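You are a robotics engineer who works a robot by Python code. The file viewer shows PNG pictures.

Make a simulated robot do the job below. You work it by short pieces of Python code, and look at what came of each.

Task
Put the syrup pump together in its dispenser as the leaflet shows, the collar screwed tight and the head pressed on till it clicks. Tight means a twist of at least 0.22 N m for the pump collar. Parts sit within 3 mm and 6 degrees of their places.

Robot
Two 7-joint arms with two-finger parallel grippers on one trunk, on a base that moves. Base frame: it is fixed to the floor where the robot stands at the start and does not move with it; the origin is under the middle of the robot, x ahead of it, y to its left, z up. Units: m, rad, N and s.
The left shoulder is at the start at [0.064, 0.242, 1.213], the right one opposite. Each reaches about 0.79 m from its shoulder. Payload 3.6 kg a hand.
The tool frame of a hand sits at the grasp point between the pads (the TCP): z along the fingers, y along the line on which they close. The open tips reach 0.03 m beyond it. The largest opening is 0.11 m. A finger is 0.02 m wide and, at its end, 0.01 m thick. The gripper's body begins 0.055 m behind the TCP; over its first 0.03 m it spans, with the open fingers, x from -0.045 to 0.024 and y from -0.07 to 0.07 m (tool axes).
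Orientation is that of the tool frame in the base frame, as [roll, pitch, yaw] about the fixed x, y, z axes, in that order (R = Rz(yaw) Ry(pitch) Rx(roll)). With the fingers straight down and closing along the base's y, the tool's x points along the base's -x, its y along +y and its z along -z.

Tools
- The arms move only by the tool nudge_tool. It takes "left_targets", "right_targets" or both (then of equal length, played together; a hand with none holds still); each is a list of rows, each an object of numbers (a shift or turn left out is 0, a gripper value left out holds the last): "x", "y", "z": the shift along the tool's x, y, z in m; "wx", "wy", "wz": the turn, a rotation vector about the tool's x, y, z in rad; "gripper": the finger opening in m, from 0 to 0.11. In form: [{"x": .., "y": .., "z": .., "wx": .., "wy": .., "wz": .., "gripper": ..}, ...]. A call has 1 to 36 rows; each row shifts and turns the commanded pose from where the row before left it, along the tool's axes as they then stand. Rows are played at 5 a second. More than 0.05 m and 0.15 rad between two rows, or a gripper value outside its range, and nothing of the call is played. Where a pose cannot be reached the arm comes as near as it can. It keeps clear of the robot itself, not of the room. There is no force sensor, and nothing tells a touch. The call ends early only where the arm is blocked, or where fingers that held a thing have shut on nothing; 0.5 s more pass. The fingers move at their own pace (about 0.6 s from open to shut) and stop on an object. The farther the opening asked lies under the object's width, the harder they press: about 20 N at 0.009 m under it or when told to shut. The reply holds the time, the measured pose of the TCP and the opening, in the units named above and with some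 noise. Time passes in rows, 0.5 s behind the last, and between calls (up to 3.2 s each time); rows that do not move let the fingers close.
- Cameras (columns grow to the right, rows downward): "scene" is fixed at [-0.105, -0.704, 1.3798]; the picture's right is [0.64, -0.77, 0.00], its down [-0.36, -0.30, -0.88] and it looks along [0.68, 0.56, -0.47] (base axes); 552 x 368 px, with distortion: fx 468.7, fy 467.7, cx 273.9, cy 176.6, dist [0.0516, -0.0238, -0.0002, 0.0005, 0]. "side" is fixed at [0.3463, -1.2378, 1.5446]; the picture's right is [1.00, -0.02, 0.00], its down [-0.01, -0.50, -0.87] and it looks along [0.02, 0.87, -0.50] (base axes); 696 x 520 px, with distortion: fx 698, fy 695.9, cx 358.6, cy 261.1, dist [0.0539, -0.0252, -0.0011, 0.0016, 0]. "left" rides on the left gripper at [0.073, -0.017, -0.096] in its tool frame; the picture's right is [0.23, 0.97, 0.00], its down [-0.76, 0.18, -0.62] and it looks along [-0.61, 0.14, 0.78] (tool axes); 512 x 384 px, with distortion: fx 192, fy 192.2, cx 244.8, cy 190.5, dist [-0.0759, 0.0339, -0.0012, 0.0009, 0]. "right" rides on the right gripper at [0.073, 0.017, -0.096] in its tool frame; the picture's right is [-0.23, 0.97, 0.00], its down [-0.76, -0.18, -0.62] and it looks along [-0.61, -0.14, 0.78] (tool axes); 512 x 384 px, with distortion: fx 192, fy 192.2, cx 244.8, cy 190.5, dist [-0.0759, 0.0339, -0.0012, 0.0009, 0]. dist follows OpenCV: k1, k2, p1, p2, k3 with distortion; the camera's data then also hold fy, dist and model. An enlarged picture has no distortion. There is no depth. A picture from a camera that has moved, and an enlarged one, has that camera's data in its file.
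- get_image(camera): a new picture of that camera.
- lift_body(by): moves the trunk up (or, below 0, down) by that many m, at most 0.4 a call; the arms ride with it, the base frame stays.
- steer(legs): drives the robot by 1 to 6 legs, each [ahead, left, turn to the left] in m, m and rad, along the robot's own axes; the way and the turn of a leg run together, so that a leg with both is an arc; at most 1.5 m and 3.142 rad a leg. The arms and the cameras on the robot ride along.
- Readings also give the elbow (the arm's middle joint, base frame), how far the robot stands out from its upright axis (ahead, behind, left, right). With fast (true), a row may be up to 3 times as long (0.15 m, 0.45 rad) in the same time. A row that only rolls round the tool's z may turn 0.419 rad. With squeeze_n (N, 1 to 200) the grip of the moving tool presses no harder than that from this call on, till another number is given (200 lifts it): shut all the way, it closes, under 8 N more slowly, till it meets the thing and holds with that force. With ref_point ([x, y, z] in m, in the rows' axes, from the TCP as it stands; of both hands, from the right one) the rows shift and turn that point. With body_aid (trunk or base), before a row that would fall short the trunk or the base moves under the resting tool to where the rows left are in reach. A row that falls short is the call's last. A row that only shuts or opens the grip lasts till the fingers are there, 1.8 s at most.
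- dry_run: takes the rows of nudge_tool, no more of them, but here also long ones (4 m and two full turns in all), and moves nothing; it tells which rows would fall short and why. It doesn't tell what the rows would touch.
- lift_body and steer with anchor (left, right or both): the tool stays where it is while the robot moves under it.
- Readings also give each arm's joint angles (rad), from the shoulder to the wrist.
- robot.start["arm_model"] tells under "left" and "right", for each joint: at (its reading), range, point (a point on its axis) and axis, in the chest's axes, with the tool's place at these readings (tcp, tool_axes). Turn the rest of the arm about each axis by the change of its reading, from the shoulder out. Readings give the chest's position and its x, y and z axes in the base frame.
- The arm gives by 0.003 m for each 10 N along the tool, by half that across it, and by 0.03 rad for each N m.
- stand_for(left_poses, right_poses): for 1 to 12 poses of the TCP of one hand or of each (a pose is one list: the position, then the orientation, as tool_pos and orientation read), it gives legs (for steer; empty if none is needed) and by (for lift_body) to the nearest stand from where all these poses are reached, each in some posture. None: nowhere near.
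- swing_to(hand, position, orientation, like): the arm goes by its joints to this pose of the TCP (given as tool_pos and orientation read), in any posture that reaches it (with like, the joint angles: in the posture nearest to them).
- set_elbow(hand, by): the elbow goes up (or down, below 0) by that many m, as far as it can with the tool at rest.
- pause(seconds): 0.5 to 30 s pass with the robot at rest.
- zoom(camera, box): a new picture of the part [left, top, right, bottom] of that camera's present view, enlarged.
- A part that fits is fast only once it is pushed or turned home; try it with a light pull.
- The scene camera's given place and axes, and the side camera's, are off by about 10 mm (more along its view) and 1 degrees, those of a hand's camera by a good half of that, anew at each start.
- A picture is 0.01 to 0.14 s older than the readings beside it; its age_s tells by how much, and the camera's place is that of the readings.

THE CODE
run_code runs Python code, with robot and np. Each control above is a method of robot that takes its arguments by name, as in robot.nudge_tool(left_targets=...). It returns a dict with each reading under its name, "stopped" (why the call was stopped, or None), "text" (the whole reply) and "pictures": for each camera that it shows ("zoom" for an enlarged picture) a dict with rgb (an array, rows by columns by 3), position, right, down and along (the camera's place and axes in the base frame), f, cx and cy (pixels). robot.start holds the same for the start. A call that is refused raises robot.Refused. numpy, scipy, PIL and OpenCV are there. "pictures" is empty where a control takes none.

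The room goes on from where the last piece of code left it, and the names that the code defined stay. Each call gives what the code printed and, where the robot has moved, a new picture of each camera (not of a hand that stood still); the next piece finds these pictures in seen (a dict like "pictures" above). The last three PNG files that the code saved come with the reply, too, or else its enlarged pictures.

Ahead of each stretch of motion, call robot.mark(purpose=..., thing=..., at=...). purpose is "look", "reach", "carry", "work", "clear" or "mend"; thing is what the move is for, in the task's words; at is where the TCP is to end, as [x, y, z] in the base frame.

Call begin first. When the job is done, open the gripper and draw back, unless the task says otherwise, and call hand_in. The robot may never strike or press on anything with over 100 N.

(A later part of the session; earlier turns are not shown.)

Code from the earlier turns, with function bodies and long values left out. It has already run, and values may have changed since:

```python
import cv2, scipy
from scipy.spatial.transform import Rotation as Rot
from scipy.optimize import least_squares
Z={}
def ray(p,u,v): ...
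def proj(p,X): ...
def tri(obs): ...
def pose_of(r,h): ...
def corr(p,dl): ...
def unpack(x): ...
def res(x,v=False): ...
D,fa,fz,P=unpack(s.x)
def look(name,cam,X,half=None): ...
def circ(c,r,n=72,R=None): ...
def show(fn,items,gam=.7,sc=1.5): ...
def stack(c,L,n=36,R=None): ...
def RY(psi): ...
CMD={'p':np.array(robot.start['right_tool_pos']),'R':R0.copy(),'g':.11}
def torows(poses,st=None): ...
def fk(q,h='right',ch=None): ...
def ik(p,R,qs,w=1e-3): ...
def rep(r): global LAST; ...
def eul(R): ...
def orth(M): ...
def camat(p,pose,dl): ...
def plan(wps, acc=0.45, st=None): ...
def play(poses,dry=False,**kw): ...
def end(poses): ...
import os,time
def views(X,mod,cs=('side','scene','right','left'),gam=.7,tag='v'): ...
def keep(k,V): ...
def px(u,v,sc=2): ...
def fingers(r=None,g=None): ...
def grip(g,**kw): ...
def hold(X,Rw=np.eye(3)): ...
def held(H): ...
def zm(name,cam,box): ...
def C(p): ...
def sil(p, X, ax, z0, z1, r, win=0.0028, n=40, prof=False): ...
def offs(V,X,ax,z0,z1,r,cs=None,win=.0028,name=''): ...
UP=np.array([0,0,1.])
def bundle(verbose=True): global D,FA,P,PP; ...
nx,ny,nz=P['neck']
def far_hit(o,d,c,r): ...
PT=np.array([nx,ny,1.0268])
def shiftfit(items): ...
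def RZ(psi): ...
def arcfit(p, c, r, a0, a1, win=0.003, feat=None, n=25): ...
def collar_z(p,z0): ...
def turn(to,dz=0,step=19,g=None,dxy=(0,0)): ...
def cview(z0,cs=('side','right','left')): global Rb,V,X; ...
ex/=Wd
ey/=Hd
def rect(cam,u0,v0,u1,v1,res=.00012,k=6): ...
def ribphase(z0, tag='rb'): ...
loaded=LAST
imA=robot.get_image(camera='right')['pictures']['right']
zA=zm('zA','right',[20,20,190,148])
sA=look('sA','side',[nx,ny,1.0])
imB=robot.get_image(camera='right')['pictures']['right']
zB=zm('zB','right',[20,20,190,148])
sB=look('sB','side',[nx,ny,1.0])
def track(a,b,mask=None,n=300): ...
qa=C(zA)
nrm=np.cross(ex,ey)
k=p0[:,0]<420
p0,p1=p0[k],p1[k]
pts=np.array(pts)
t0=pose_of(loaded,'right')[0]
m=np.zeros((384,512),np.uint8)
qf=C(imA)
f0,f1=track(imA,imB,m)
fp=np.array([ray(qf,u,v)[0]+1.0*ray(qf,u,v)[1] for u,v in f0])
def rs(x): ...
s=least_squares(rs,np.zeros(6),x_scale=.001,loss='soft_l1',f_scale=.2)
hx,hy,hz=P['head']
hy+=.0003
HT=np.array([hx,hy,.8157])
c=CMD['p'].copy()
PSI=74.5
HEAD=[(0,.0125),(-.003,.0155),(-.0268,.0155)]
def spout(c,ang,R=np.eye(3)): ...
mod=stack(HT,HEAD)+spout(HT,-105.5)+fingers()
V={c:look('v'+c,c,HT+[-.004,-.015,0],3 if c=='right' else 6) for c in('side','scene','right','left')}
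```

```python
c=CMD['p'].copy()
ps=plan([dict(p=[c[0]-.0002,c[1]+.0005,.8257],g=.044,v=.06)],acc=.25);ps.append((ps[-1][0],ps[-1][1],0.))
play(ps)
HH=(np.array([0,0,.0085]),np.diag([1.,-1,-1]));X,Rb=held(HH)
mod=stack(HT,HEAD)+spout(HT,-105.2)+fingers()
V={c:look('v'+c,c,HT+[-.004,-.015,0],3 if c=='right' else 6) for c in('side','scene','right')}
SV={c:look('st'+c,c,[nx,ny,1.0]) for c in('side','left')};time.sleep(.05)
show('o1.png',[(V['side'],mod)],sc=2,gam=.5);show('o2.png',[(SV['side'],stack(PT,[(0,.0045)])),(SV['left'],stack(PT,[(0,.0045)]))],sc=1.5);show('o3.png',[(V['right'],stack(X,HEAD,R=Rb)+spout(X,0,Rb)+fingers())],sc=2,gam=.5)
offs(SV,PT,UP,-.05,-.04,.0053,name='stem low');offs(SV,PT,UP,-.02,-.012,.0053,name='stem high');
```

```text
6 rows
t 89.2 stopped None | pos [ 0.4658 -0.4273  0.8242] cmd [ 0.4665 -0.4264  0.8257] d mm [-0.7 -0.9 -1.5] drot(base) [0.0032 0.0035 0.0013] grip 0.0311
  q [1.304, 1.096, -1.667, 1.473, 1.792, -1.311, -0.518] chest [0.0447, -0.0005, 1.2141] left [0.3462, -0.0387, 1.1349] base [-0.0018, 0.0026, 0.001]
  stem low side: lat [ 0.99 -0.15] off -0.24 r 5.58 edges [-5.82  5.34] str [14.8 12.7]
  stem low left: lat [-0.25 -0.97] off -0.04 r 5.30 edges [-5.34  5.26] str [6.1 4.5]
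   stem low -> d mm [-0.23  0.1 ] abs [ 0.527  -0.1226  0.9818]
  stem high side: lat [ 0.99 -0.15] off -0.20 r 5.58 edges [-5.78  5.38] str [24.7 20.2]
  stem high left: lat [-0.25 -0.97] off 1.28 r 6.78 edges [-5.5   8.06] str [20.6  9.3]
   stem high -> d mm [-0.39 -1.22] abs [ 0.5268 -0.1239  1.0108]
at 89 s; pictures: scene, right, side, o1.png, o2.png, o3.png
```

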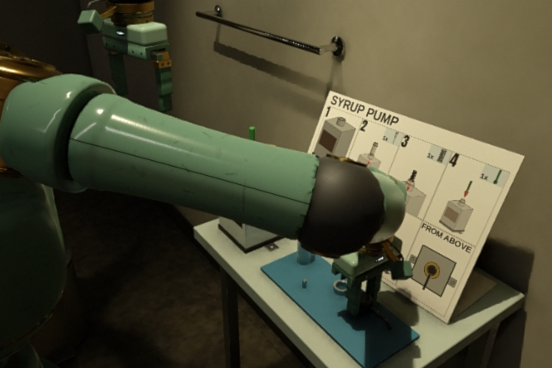

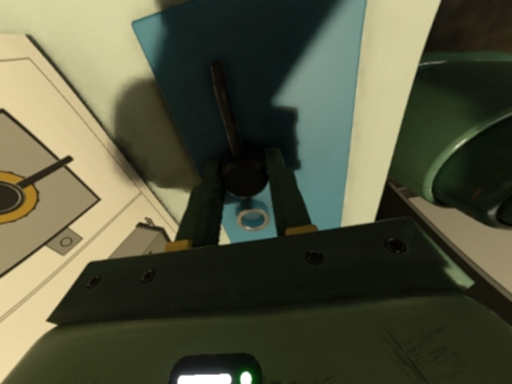

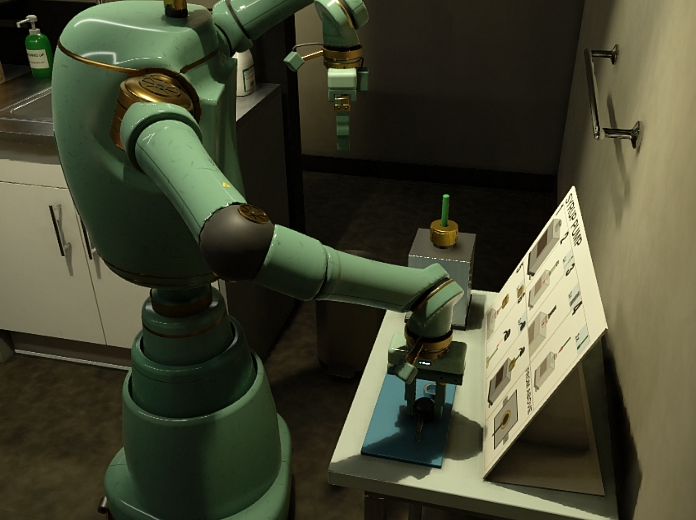

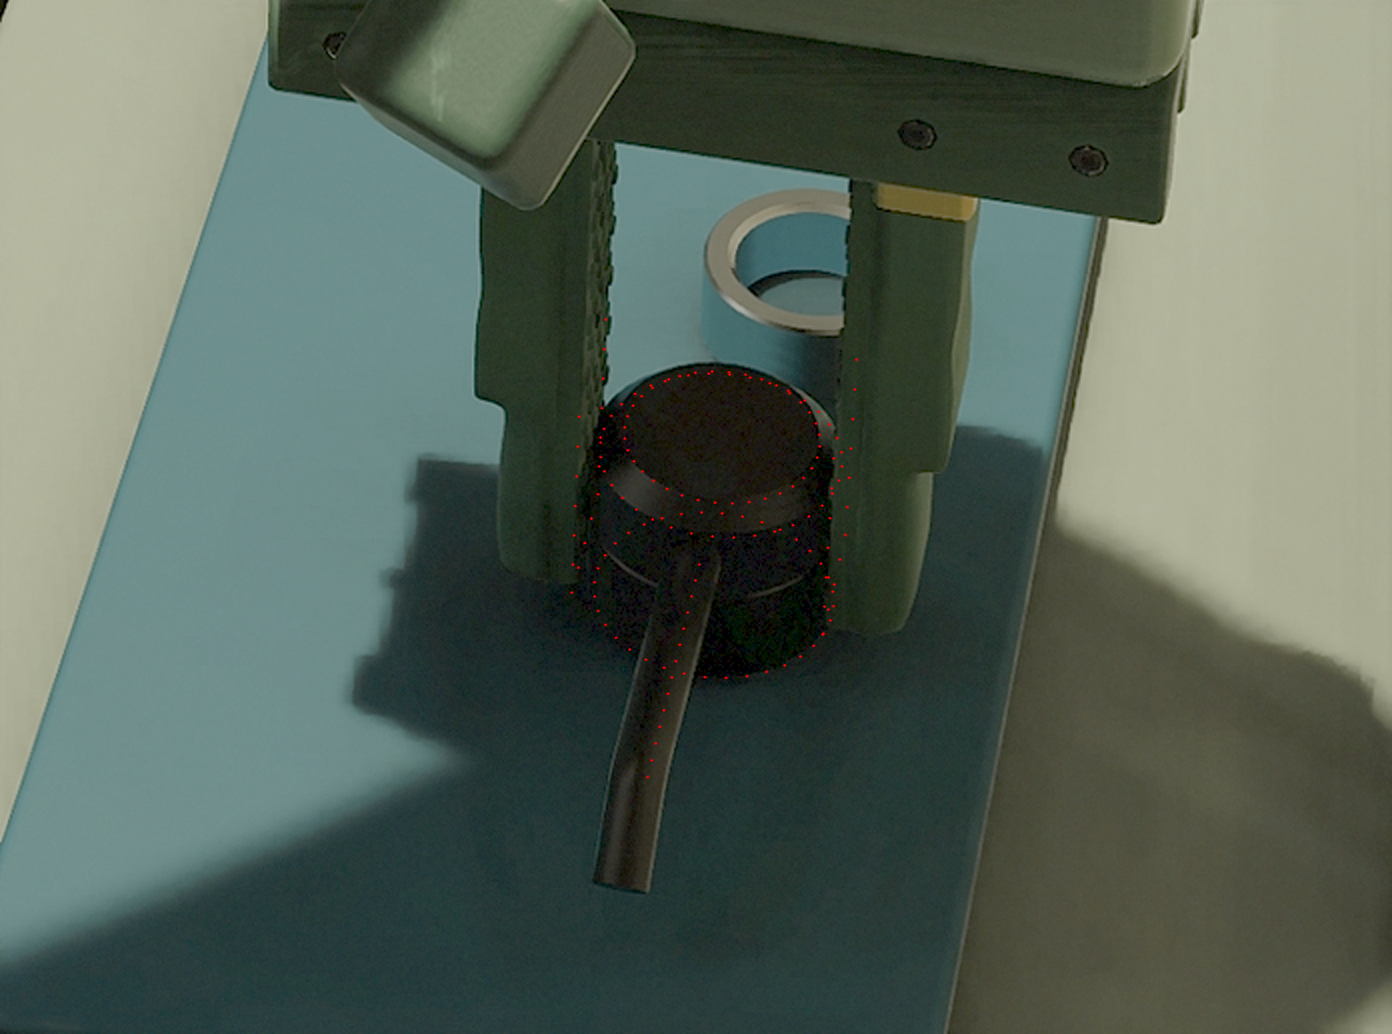

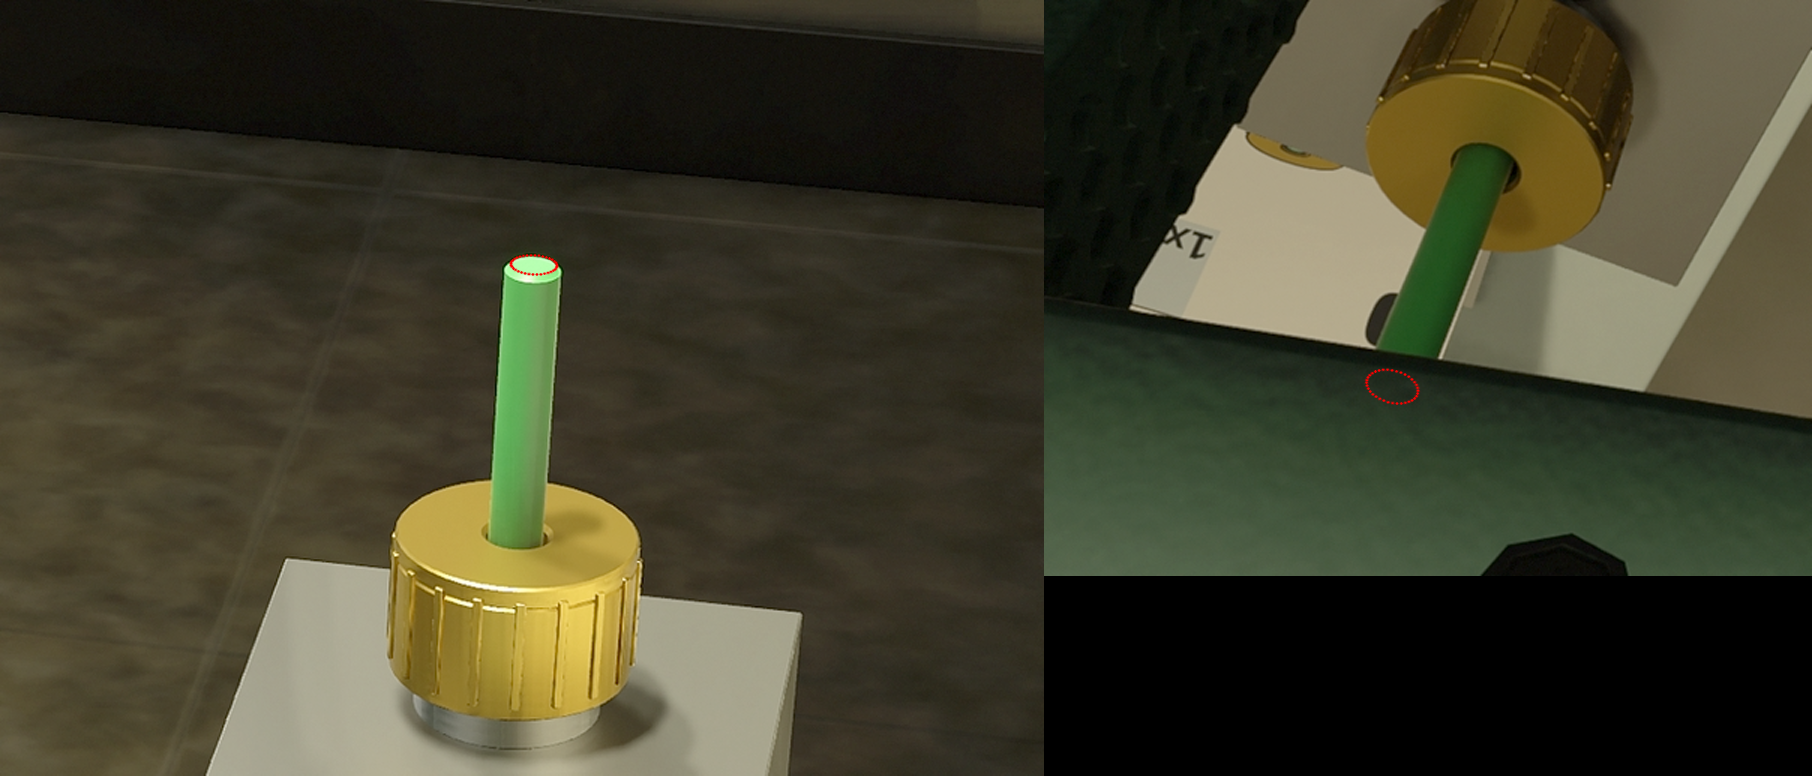

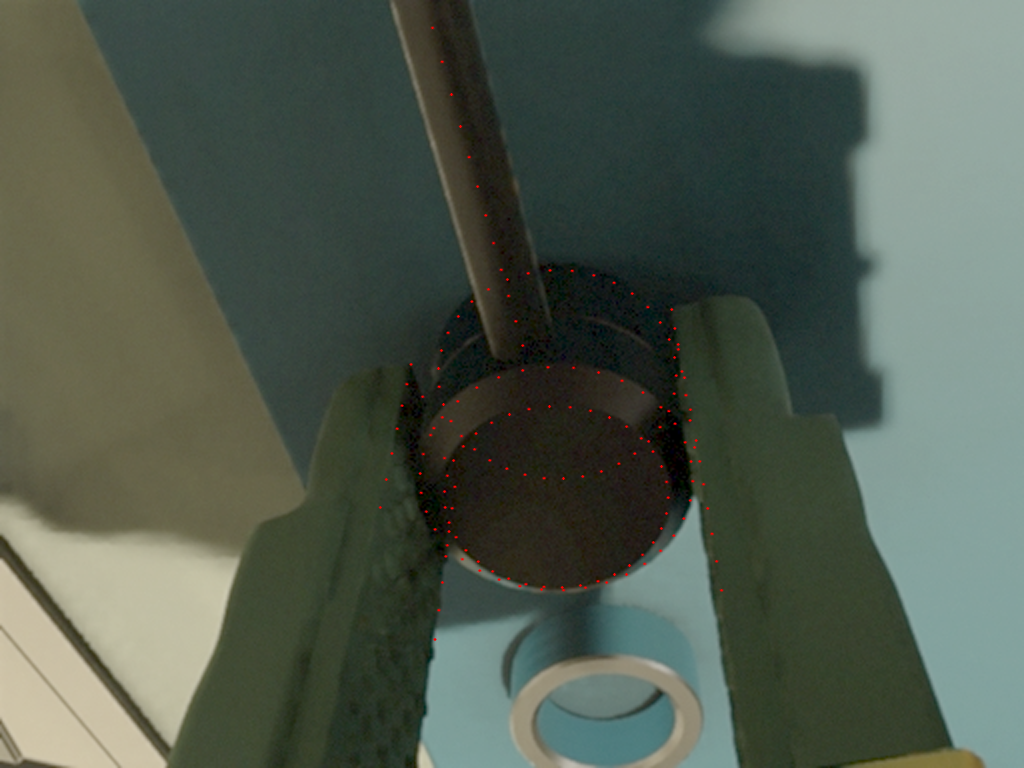

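```python
print('front',np.degrees(np.arctan2(*((P['A']+P['B']-P['C']-P['D'])[1::-1]))))
robot.mark(purpose='carry',thing='head',at=[float(nx),float(ny),1.05])
PT=np.array([.5270,-.1226,1.0265]);c=CMD['p'].copy();tx,ty=.5270,-.1228
ps=plan([dict(p=c+[0,0,.025],v=.1),dict(p=[c[0],c[1],1.03],R=RZ(50),b=.09),dict(p=[tx,ty,1.105],R=RZ(-13),b=.018),dict(p=[tx,ty,1.078],R=RZ(-15),v=.07),dict(p=[tx,ty,1.069],v=.025)],acc=.35)
dr=robot.dry_run(right_targets=torows([(p,R,None) for p,R,g in ps]))['text'];print(dr)
def hview(cs=('side','scene','right','left'),zc=1.02):
    global X,Rb,V
    X,Rb=held(HH);print('head top',X,Rb[:,2],'spout',np.degrees(np.arctan2(Rb[1,0],Rb[0,0])))
    mod=stack(X,HEAD,R=Rb)+spout(X,0,Rb)+stack(PT,[(0,.0045)],16)
    V={c:look('v'+c,c,X+Rb[:,0]*.012-[0,0,.01] if c=='right' else [nx-.015,ny,zc],4 if c=='right' else 6) for c in cs};time.sleep(.05)
    show('o1.png',[(V['side'],mod)],sc=2,gam=.5);show('o2.png',[(V['scene'],mod)],sc=2,gam=.5);show('o3.png',[(V[c],mod) for c in cs[2:]],gam=.5)
if 'every row' in dr:
    play(ps);PSI=-15.
    hview()
    offs(V,X,Rb[:,2],-.0262,-.023,.0156,name='head',cs=['side','scene'],win=.002);offs(V,PT,UP,-.012,-.003,.0053,name='stem',cs=['side','scene'])
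```

```text
front 165.14136596726456
every row is in reach
19 rows
t 93.4 stopped None | pos [ 0.5264 -0.1219  1.0662] cmd [ 0.527  -0.1228  1.069 ] d mm [-0.6  0.9 -2.8] drot(base) [-0.0016  0.0073  0.0072] grip 0.0311
  q [1.995, 0.435, -1.874, 1.499, 2.382, -1.71, 1.777] chest [0.0449, -0.0003, 1.2139] left [0.3463, -0.0386, 1.1348] base [-0.0018, 0.0026, 0.001]
head top [ 0.5264 -0.1219  1.0577] [0.0033 0.0008 1.    ] spout 165.41291545426867
  head side: lat [ 0.99 -0.16] off -0.48 r 16.04 edges [-16.52  15.56] str [11.1 18.5]
  head scene: lat [ 0.68 -0.73] off -0.20 r 15.36 edges [-15.56  15.16] str [12.7  0.3]
   head -> d mm [-0.52 -0.21] abs [ 0.5258 -0.1221  1.0331]
  stem side: lat [ 0.99 -0.15] off -0.08 r 5.58 edges [-5.66  5.5 ] str [ 9.9 19.6]
  stem scene: lat [ 0.68 -0.73] off 0.26 r 5.24 edges [-4.98  5.5 ] str [11.4  6.2]
   stem -> d mm [-0.16 -0.5 ] abs [ 0.5268 -0.1231  1.019 ]
at 93 s; pictures: scene, right, side, o1.png, o2.png, o3.png
```

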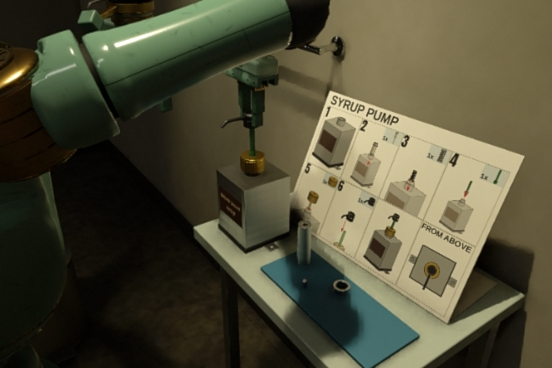

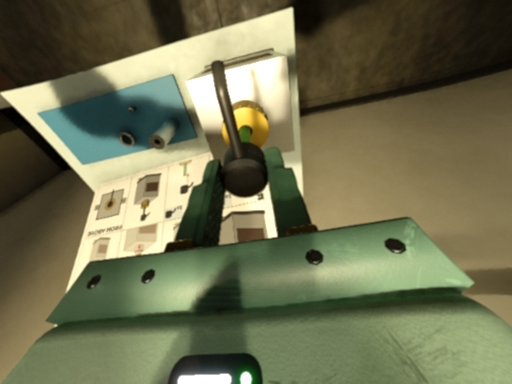

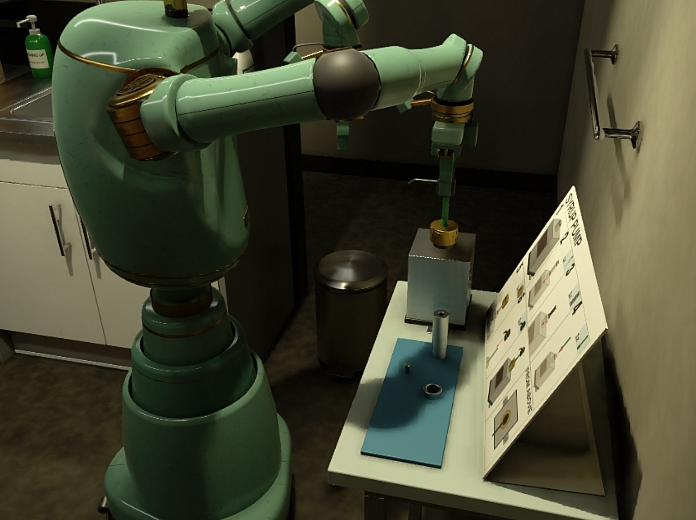

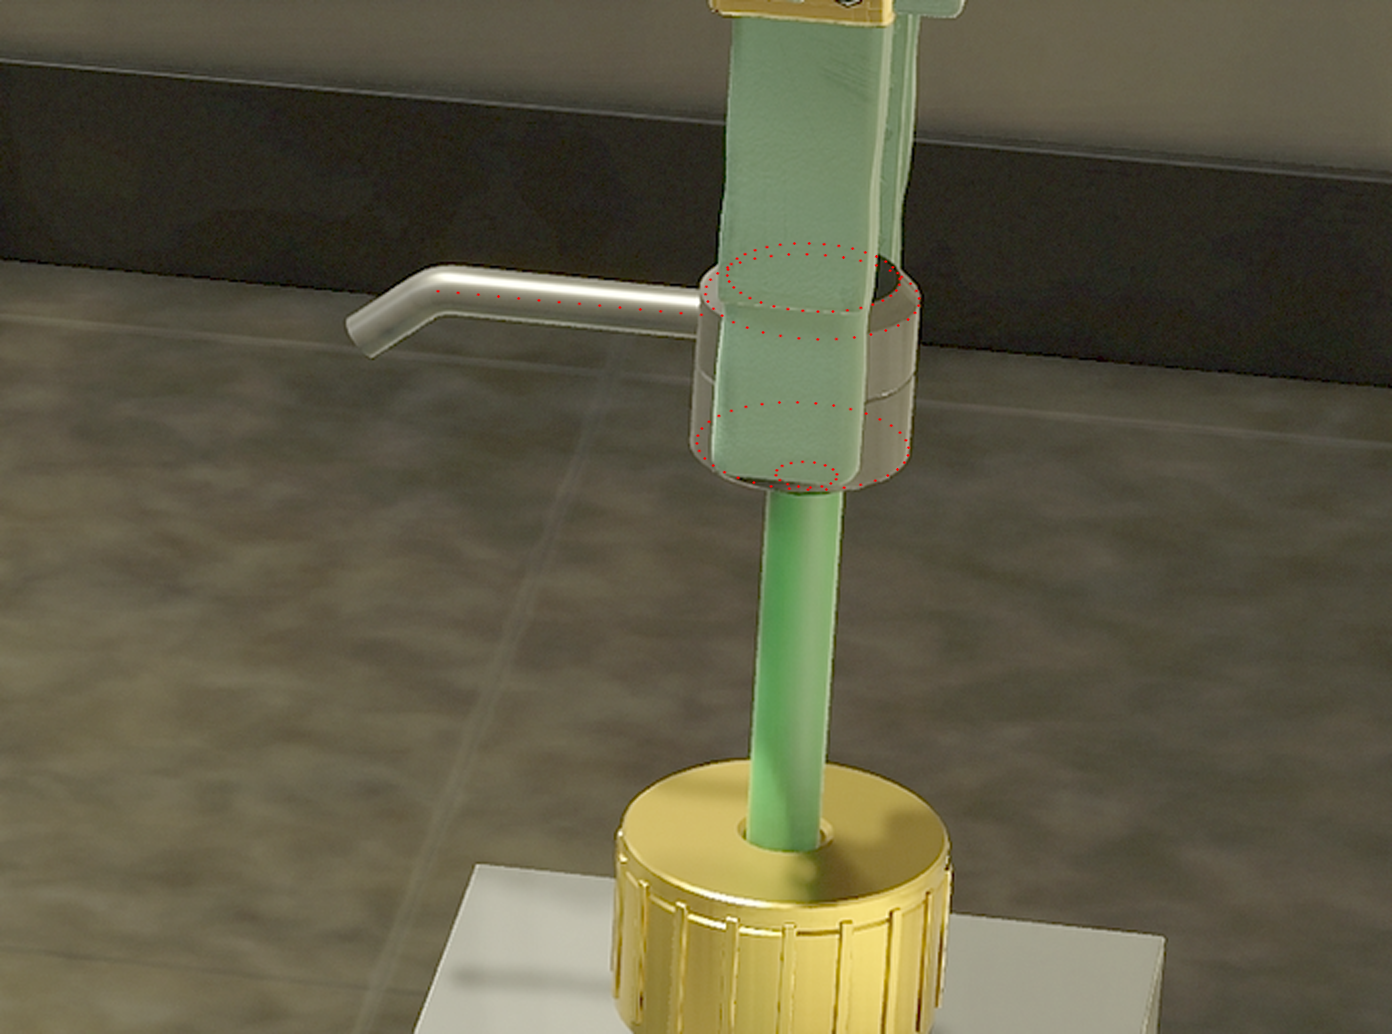

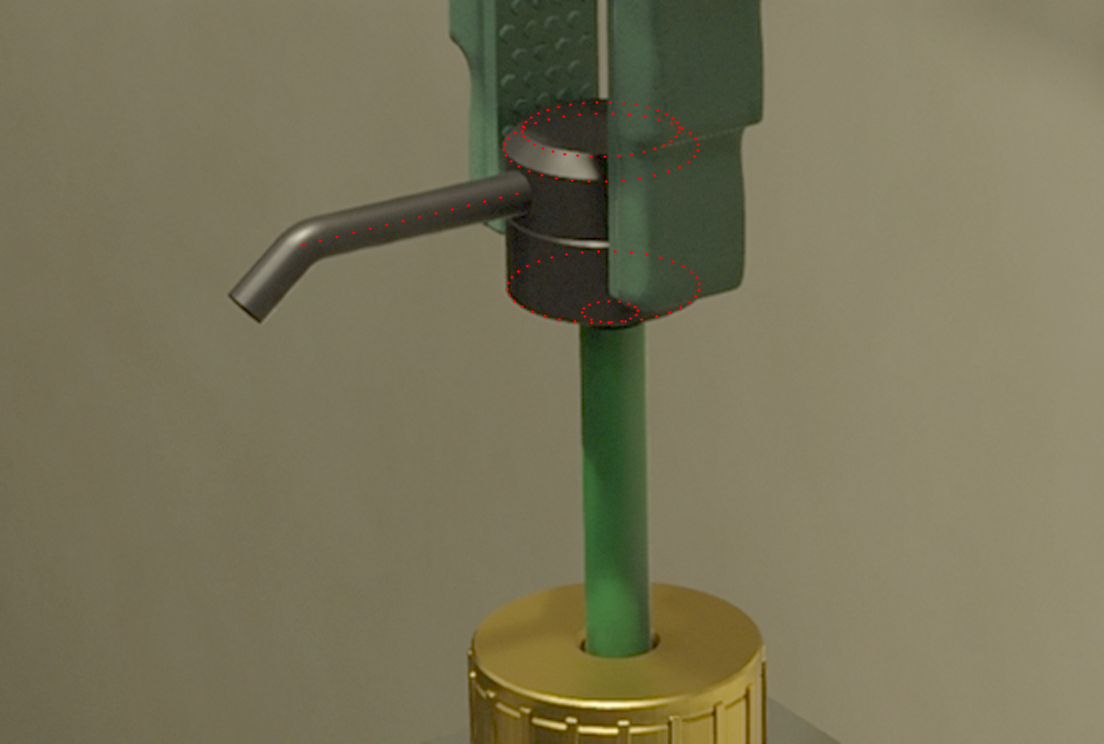

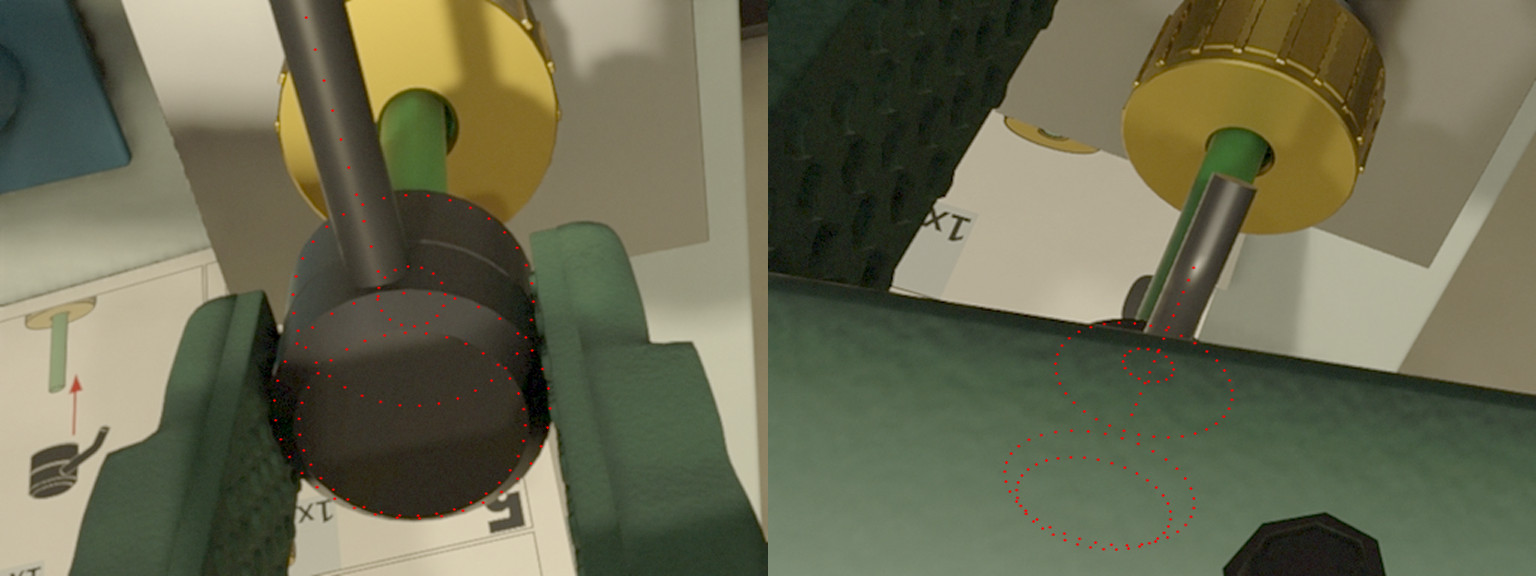

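```python
def head_z(V,z0):
    gray=lambda im:np.log(im.sum(2)+20)
    z=[arcfit(V['scene'],np.array([*PT[:2],z0-.0268]),.0156,a,b,.003,gray) for a,b in((-60,-45),(-45,-28))];print('  head bottom',np.round(z,4));return np.mean(z)
head_z(V,X[2]);Vh0=V
robot.mark(purpose='work',thing='head',at=[float(nx),float(ny),1.045])
c=CMD['p']+[.0011,-.0004,0]
play(plan([dict(p=[c[0],c[1],1.067],v=.012,b=.001),dict(p=[c[0],c[1],1.050],v=.016)],acc=.2))
hview();head_z(V,X[2]);
offs(V,X,Rb[:,2],-.025,-.018,.0156,name='head',cs=['side','scene'],win=.002);offs(V,PT,UP,-.03,-.022,.0053,name='stem',cs=['side','scene']);
```

```text
head bottom [1.0304 1.0305]
7 rows
t 95.0 stopped None | pos [ 0.5276 -0.1228  1.0512] cmd [ 0.5281 -0.1232  1.05  ] d mm [-0.5  0.4  1.2] drot(base) [0.001  0.0046 0.0072] grip 0.0311
  q [1.965, 0.438, -1.876, 1.501, 2.342, -1.681, 1.768] chest [0.0447, 0.0, 1.2144] left [0.3463, -0.0389, 1.1355] base [-0.0018, 0.0026, 0.001]
head top [ 0.5276 -0.1228  1.0427] [ 0.0006 -0.0018  1.    ] spout 165.41291545426867
  head bottom [1.017  1.0169]
  head side: lat [ 0.99 -0.16] off 0.74 r 14.46 edges [-13.72  15.2 ] str [17.4 16.2]
  head scene: lat [ 0.68 -0.74] off -0.50 r 15.50 edges [-16.  15.] str [13.6  0.2]
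   head -> d mm [1.  1.6] abs [ 0.5286 -0.1211  1.0212]
  stem side: lat [ 0.99 -0.15] off -0.26 r 5.60 edges [-5.86  5.34] str [10.4 17.5]
  stem scene: lat [ 0.68 -0.73] off 0.10 r 5.24 edges [-5.14  5.34] str [11.2  5.7]
   stem -> d mm [-0.33 -0.44] abs [ 0.5267 -0.123   1.0005]
at 95 s; pictures: scene, right, side, o1.png, o2.png, o3.png
```

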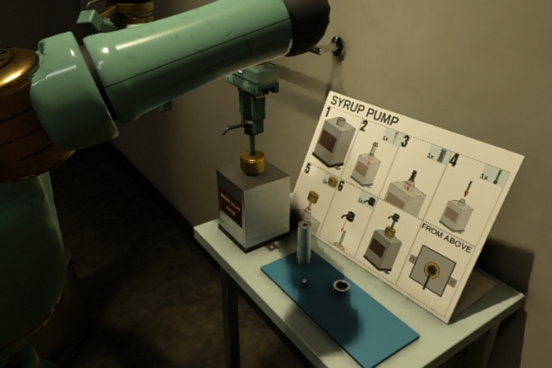

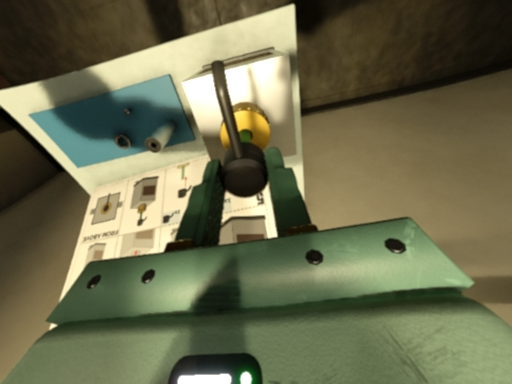

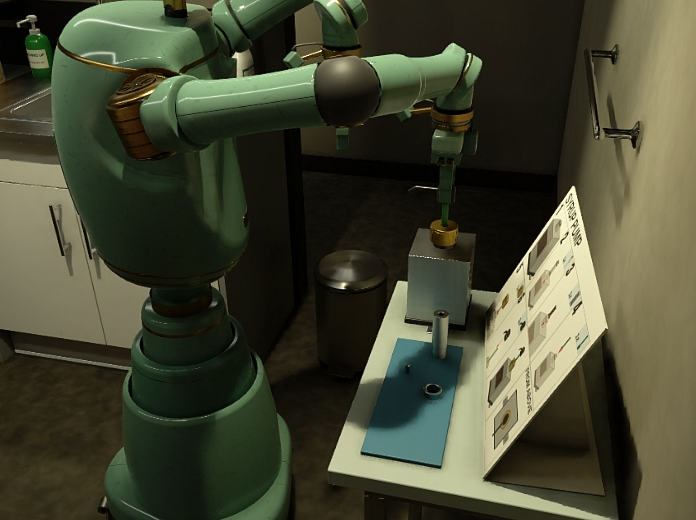

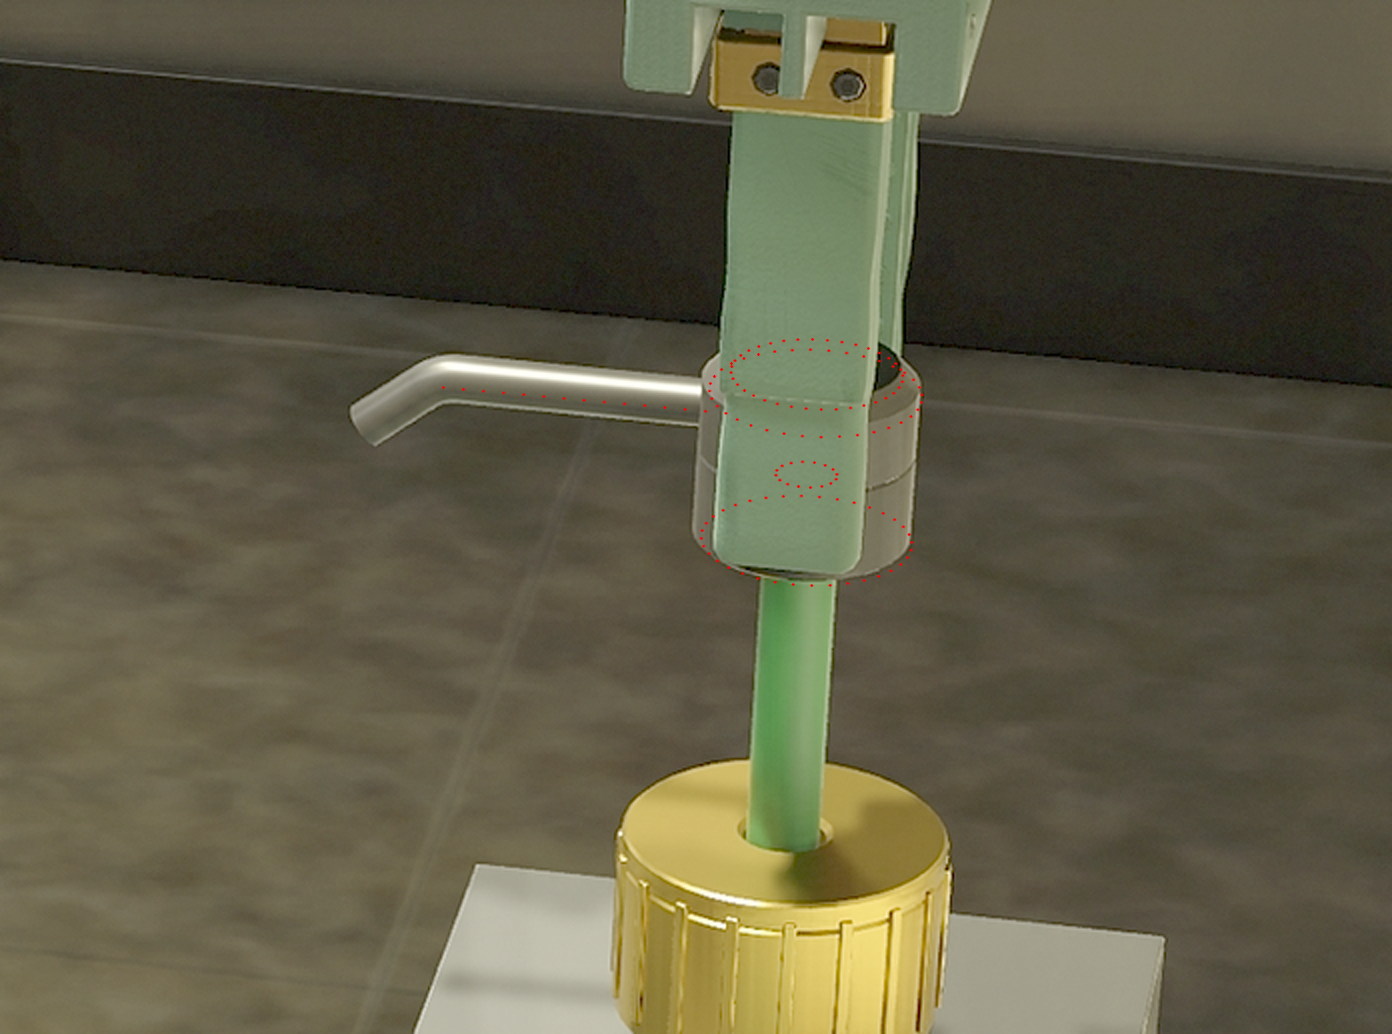

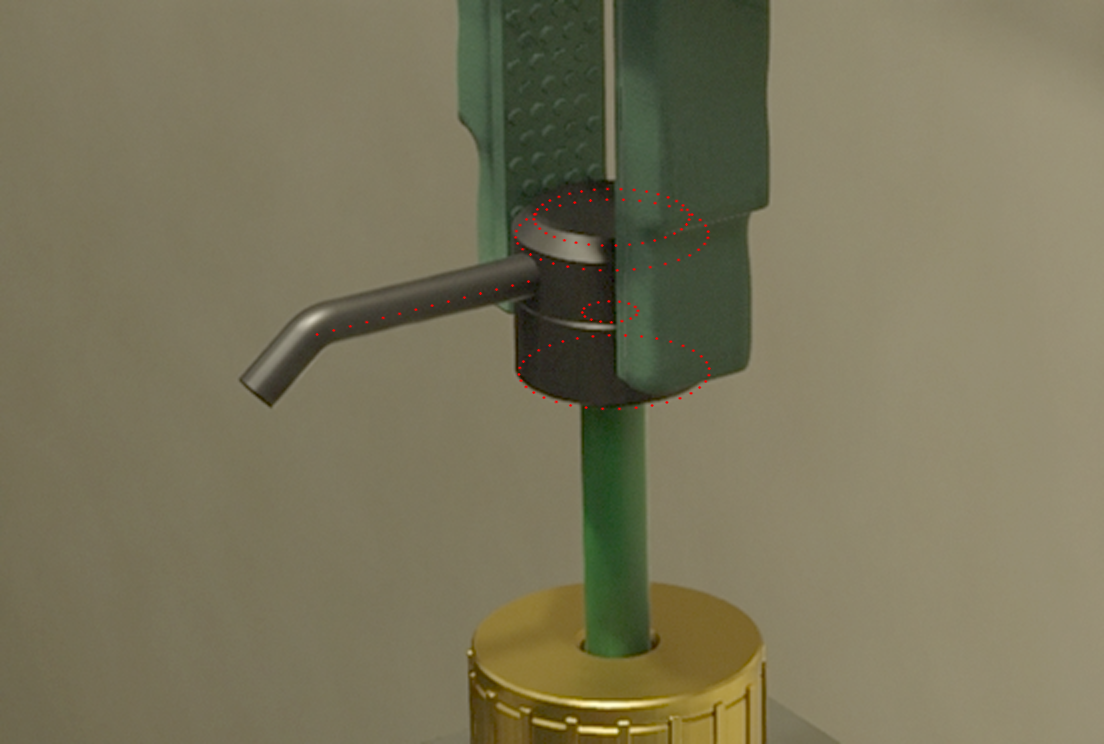

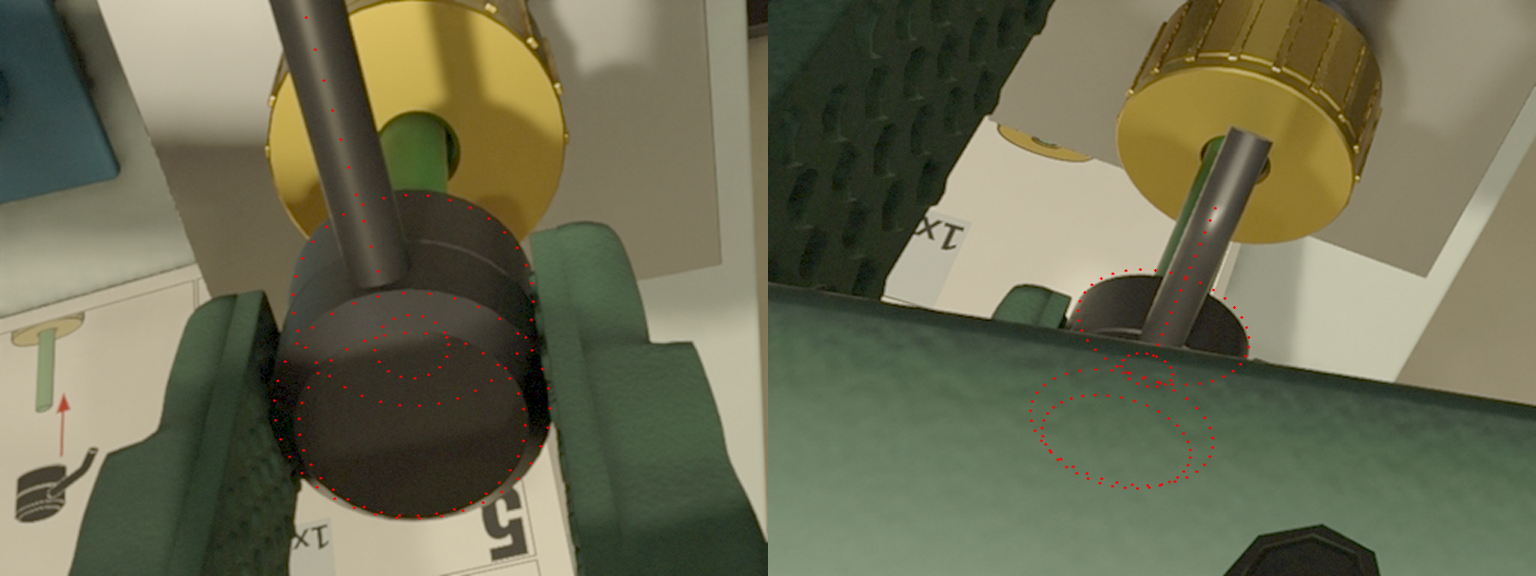

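```python
for k in range(3):
    c=CMD['p'].copy()
    play([(c-[0,0,.0017],CMD['R'],0.),(c-[0,0,.0034],CMD['R'],0.)])
    hview();zb=head_z(V,1.0423)
    print('  give mm',round((zb-(CMD['p'][2]-.0386))*1e3,1))
    if LAST['stopped'] or zb<1.0153:break
```

```text
2 rows
t 95.7 stopped None | pos [ 0.528  -0.123   1.0492] cmd [ 0.5281 -0.1232  1.0466] d mm [-0.1  0.2  2.6] drot(base) [0.0015 0.0065 0.0072] grip 0.0311
  q [1.958, 0.436, -1.876, 1.497, 2.337, -1.677, 1.765] chest [0.0451, 0.0, 1.2142] left [0.3467, -0.039, 1.1353] base [-0.0018, 0.0026, 0.001]
head top [ 0.528  -0.123   1.0407] [ 0.0025 -0.0023  1.    ] spout 165.41291545426867
  head bottom [1.0139 1.0135]
  give mm 5.7
at 96 s; pictures: scene, right, side, o1.png, o2.png, o3.png
```

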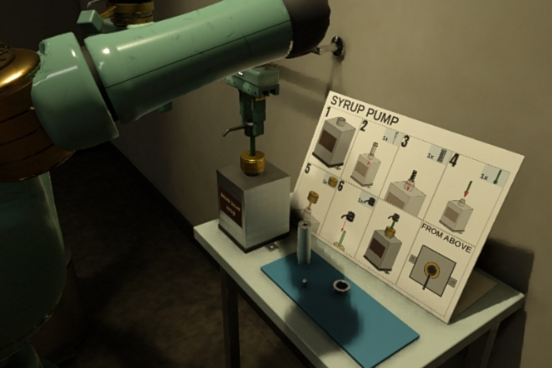

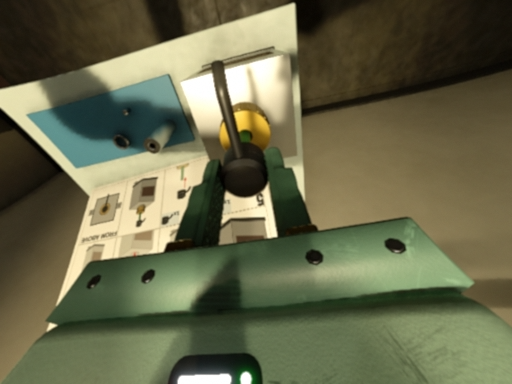

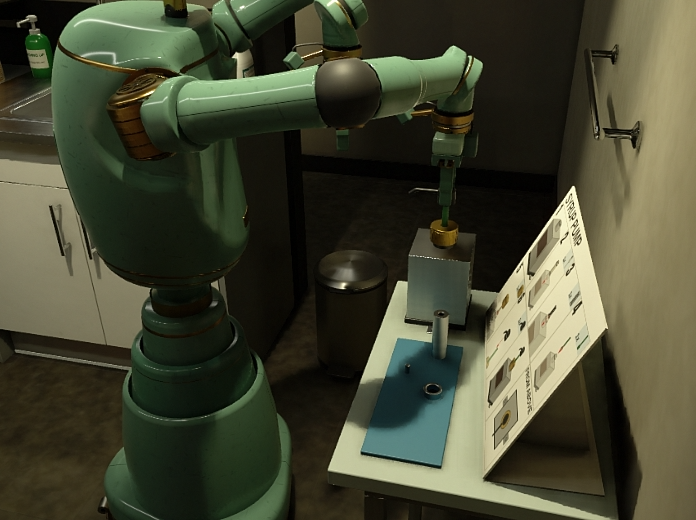

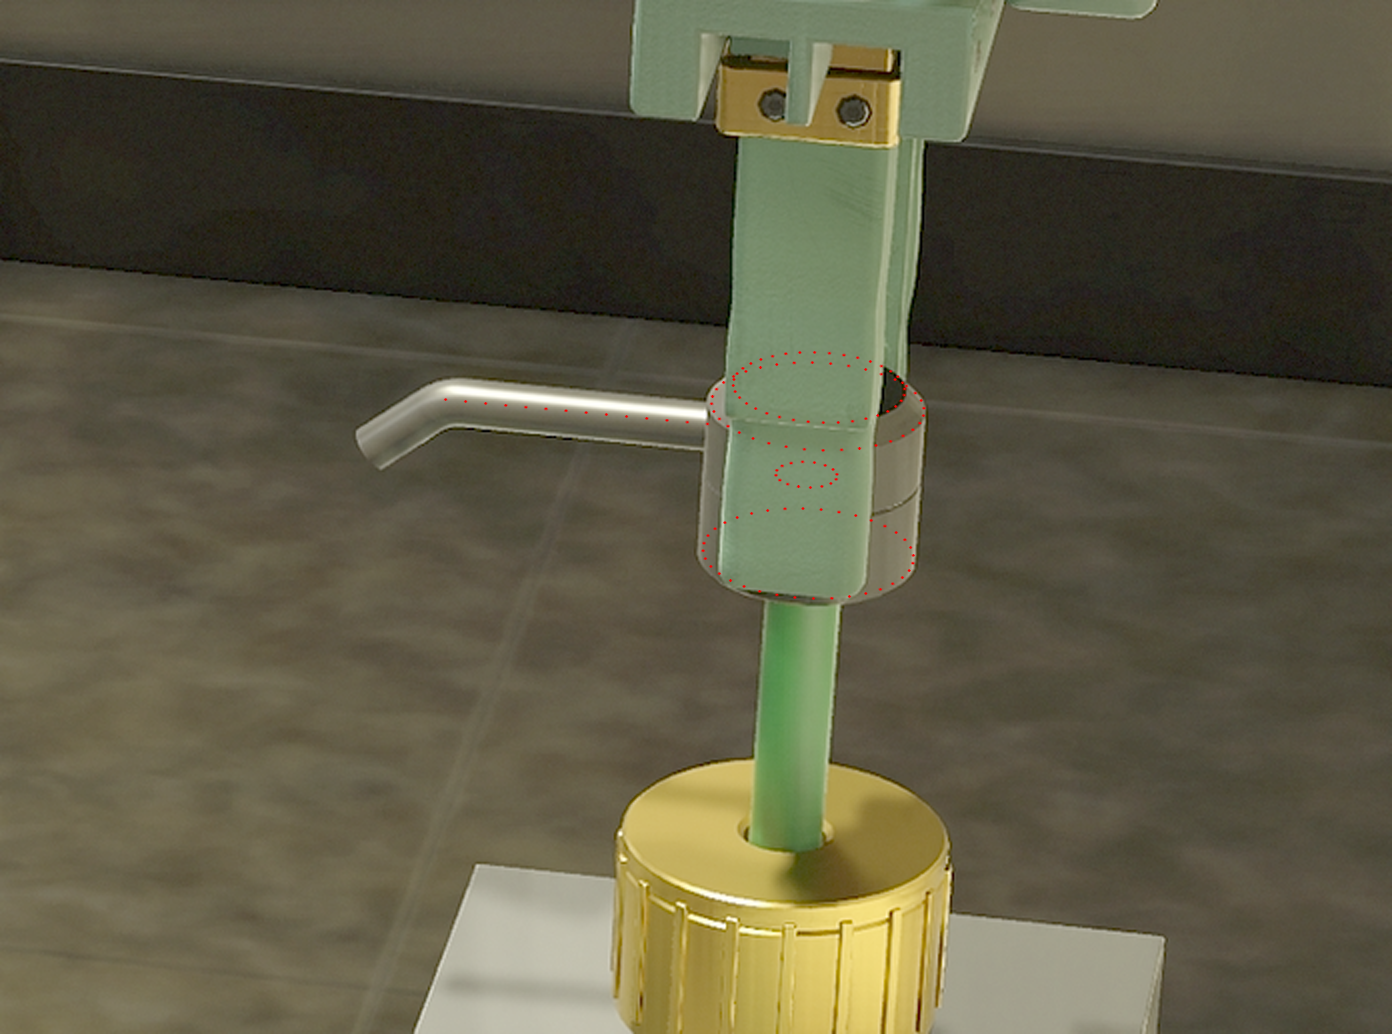

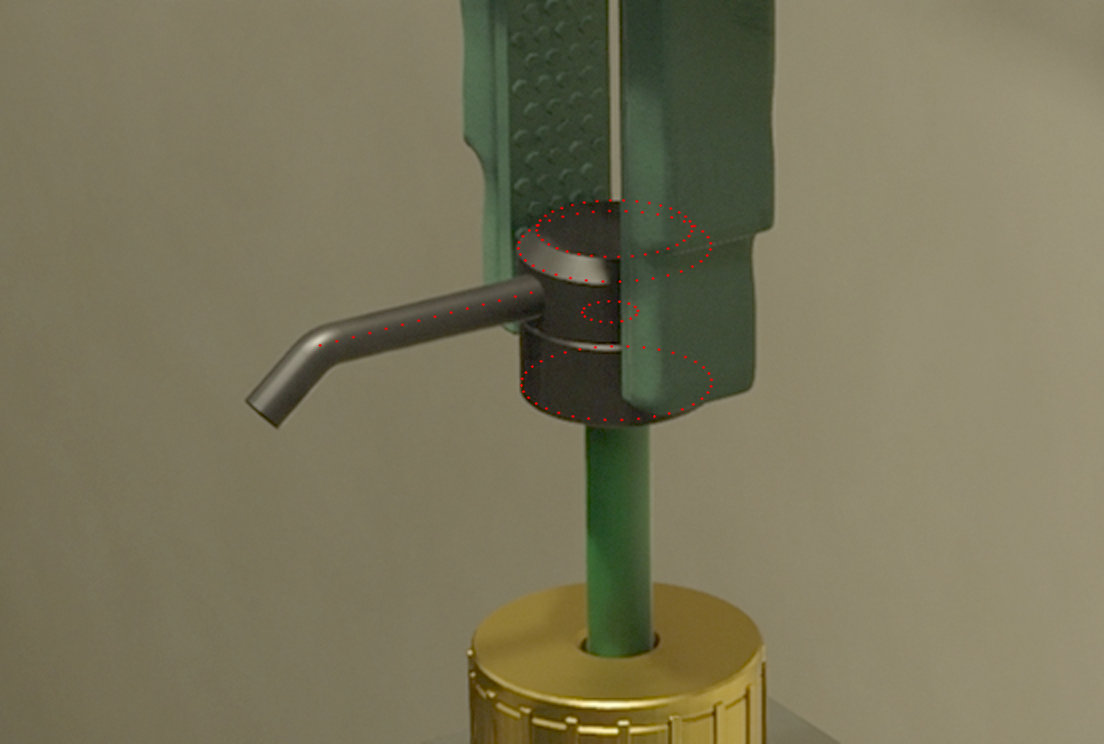

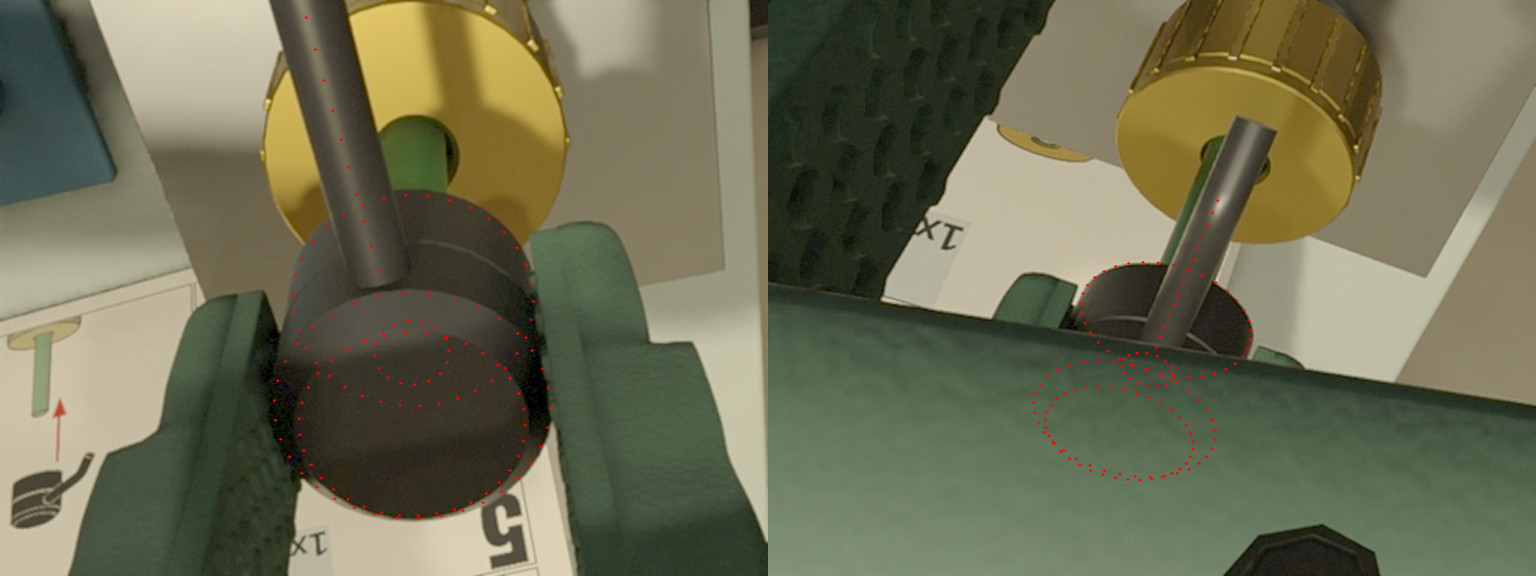

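```python
c=CMD['p'].copy()
play([(c-[0,0,.0013],CMD['R'],0.),(c-[0,0,.0026],CMD['R'],0.)])
hview();zb=head_z(V,1.040);print('  give mm',round((zb-(CMD['p'][2]-.0386))*1e3,1))
```

```text
2 rows
t 96.3 stopped None | pos [ 0.5276 -0.1222  1.048 ] cmd [ 0.5281 -0.1232  1.044 ] d mm [-0.5  1.   4. ] drot(base) [0.0005 0.0026 0.0072] grip 0.0311
  q [1.957, 0.438, -1.876, 1.503, 2.33, -1.672, 1.768] chest [0.0445, 0.0, 1.2143] left [0.3462, -0.0389, 1.1357] base [-0.0018, 0.0026, 0.001]
head top [ 0.5276 -0.1222  1.0395] [-0.0014 -0.0013  1.    ] spout 165.41291545426867
  head bottom [1.0125 1.0124]
  give mm 7.0
at 96 s; pictures: scene, side, o1.png, o2.png, o3.png
```

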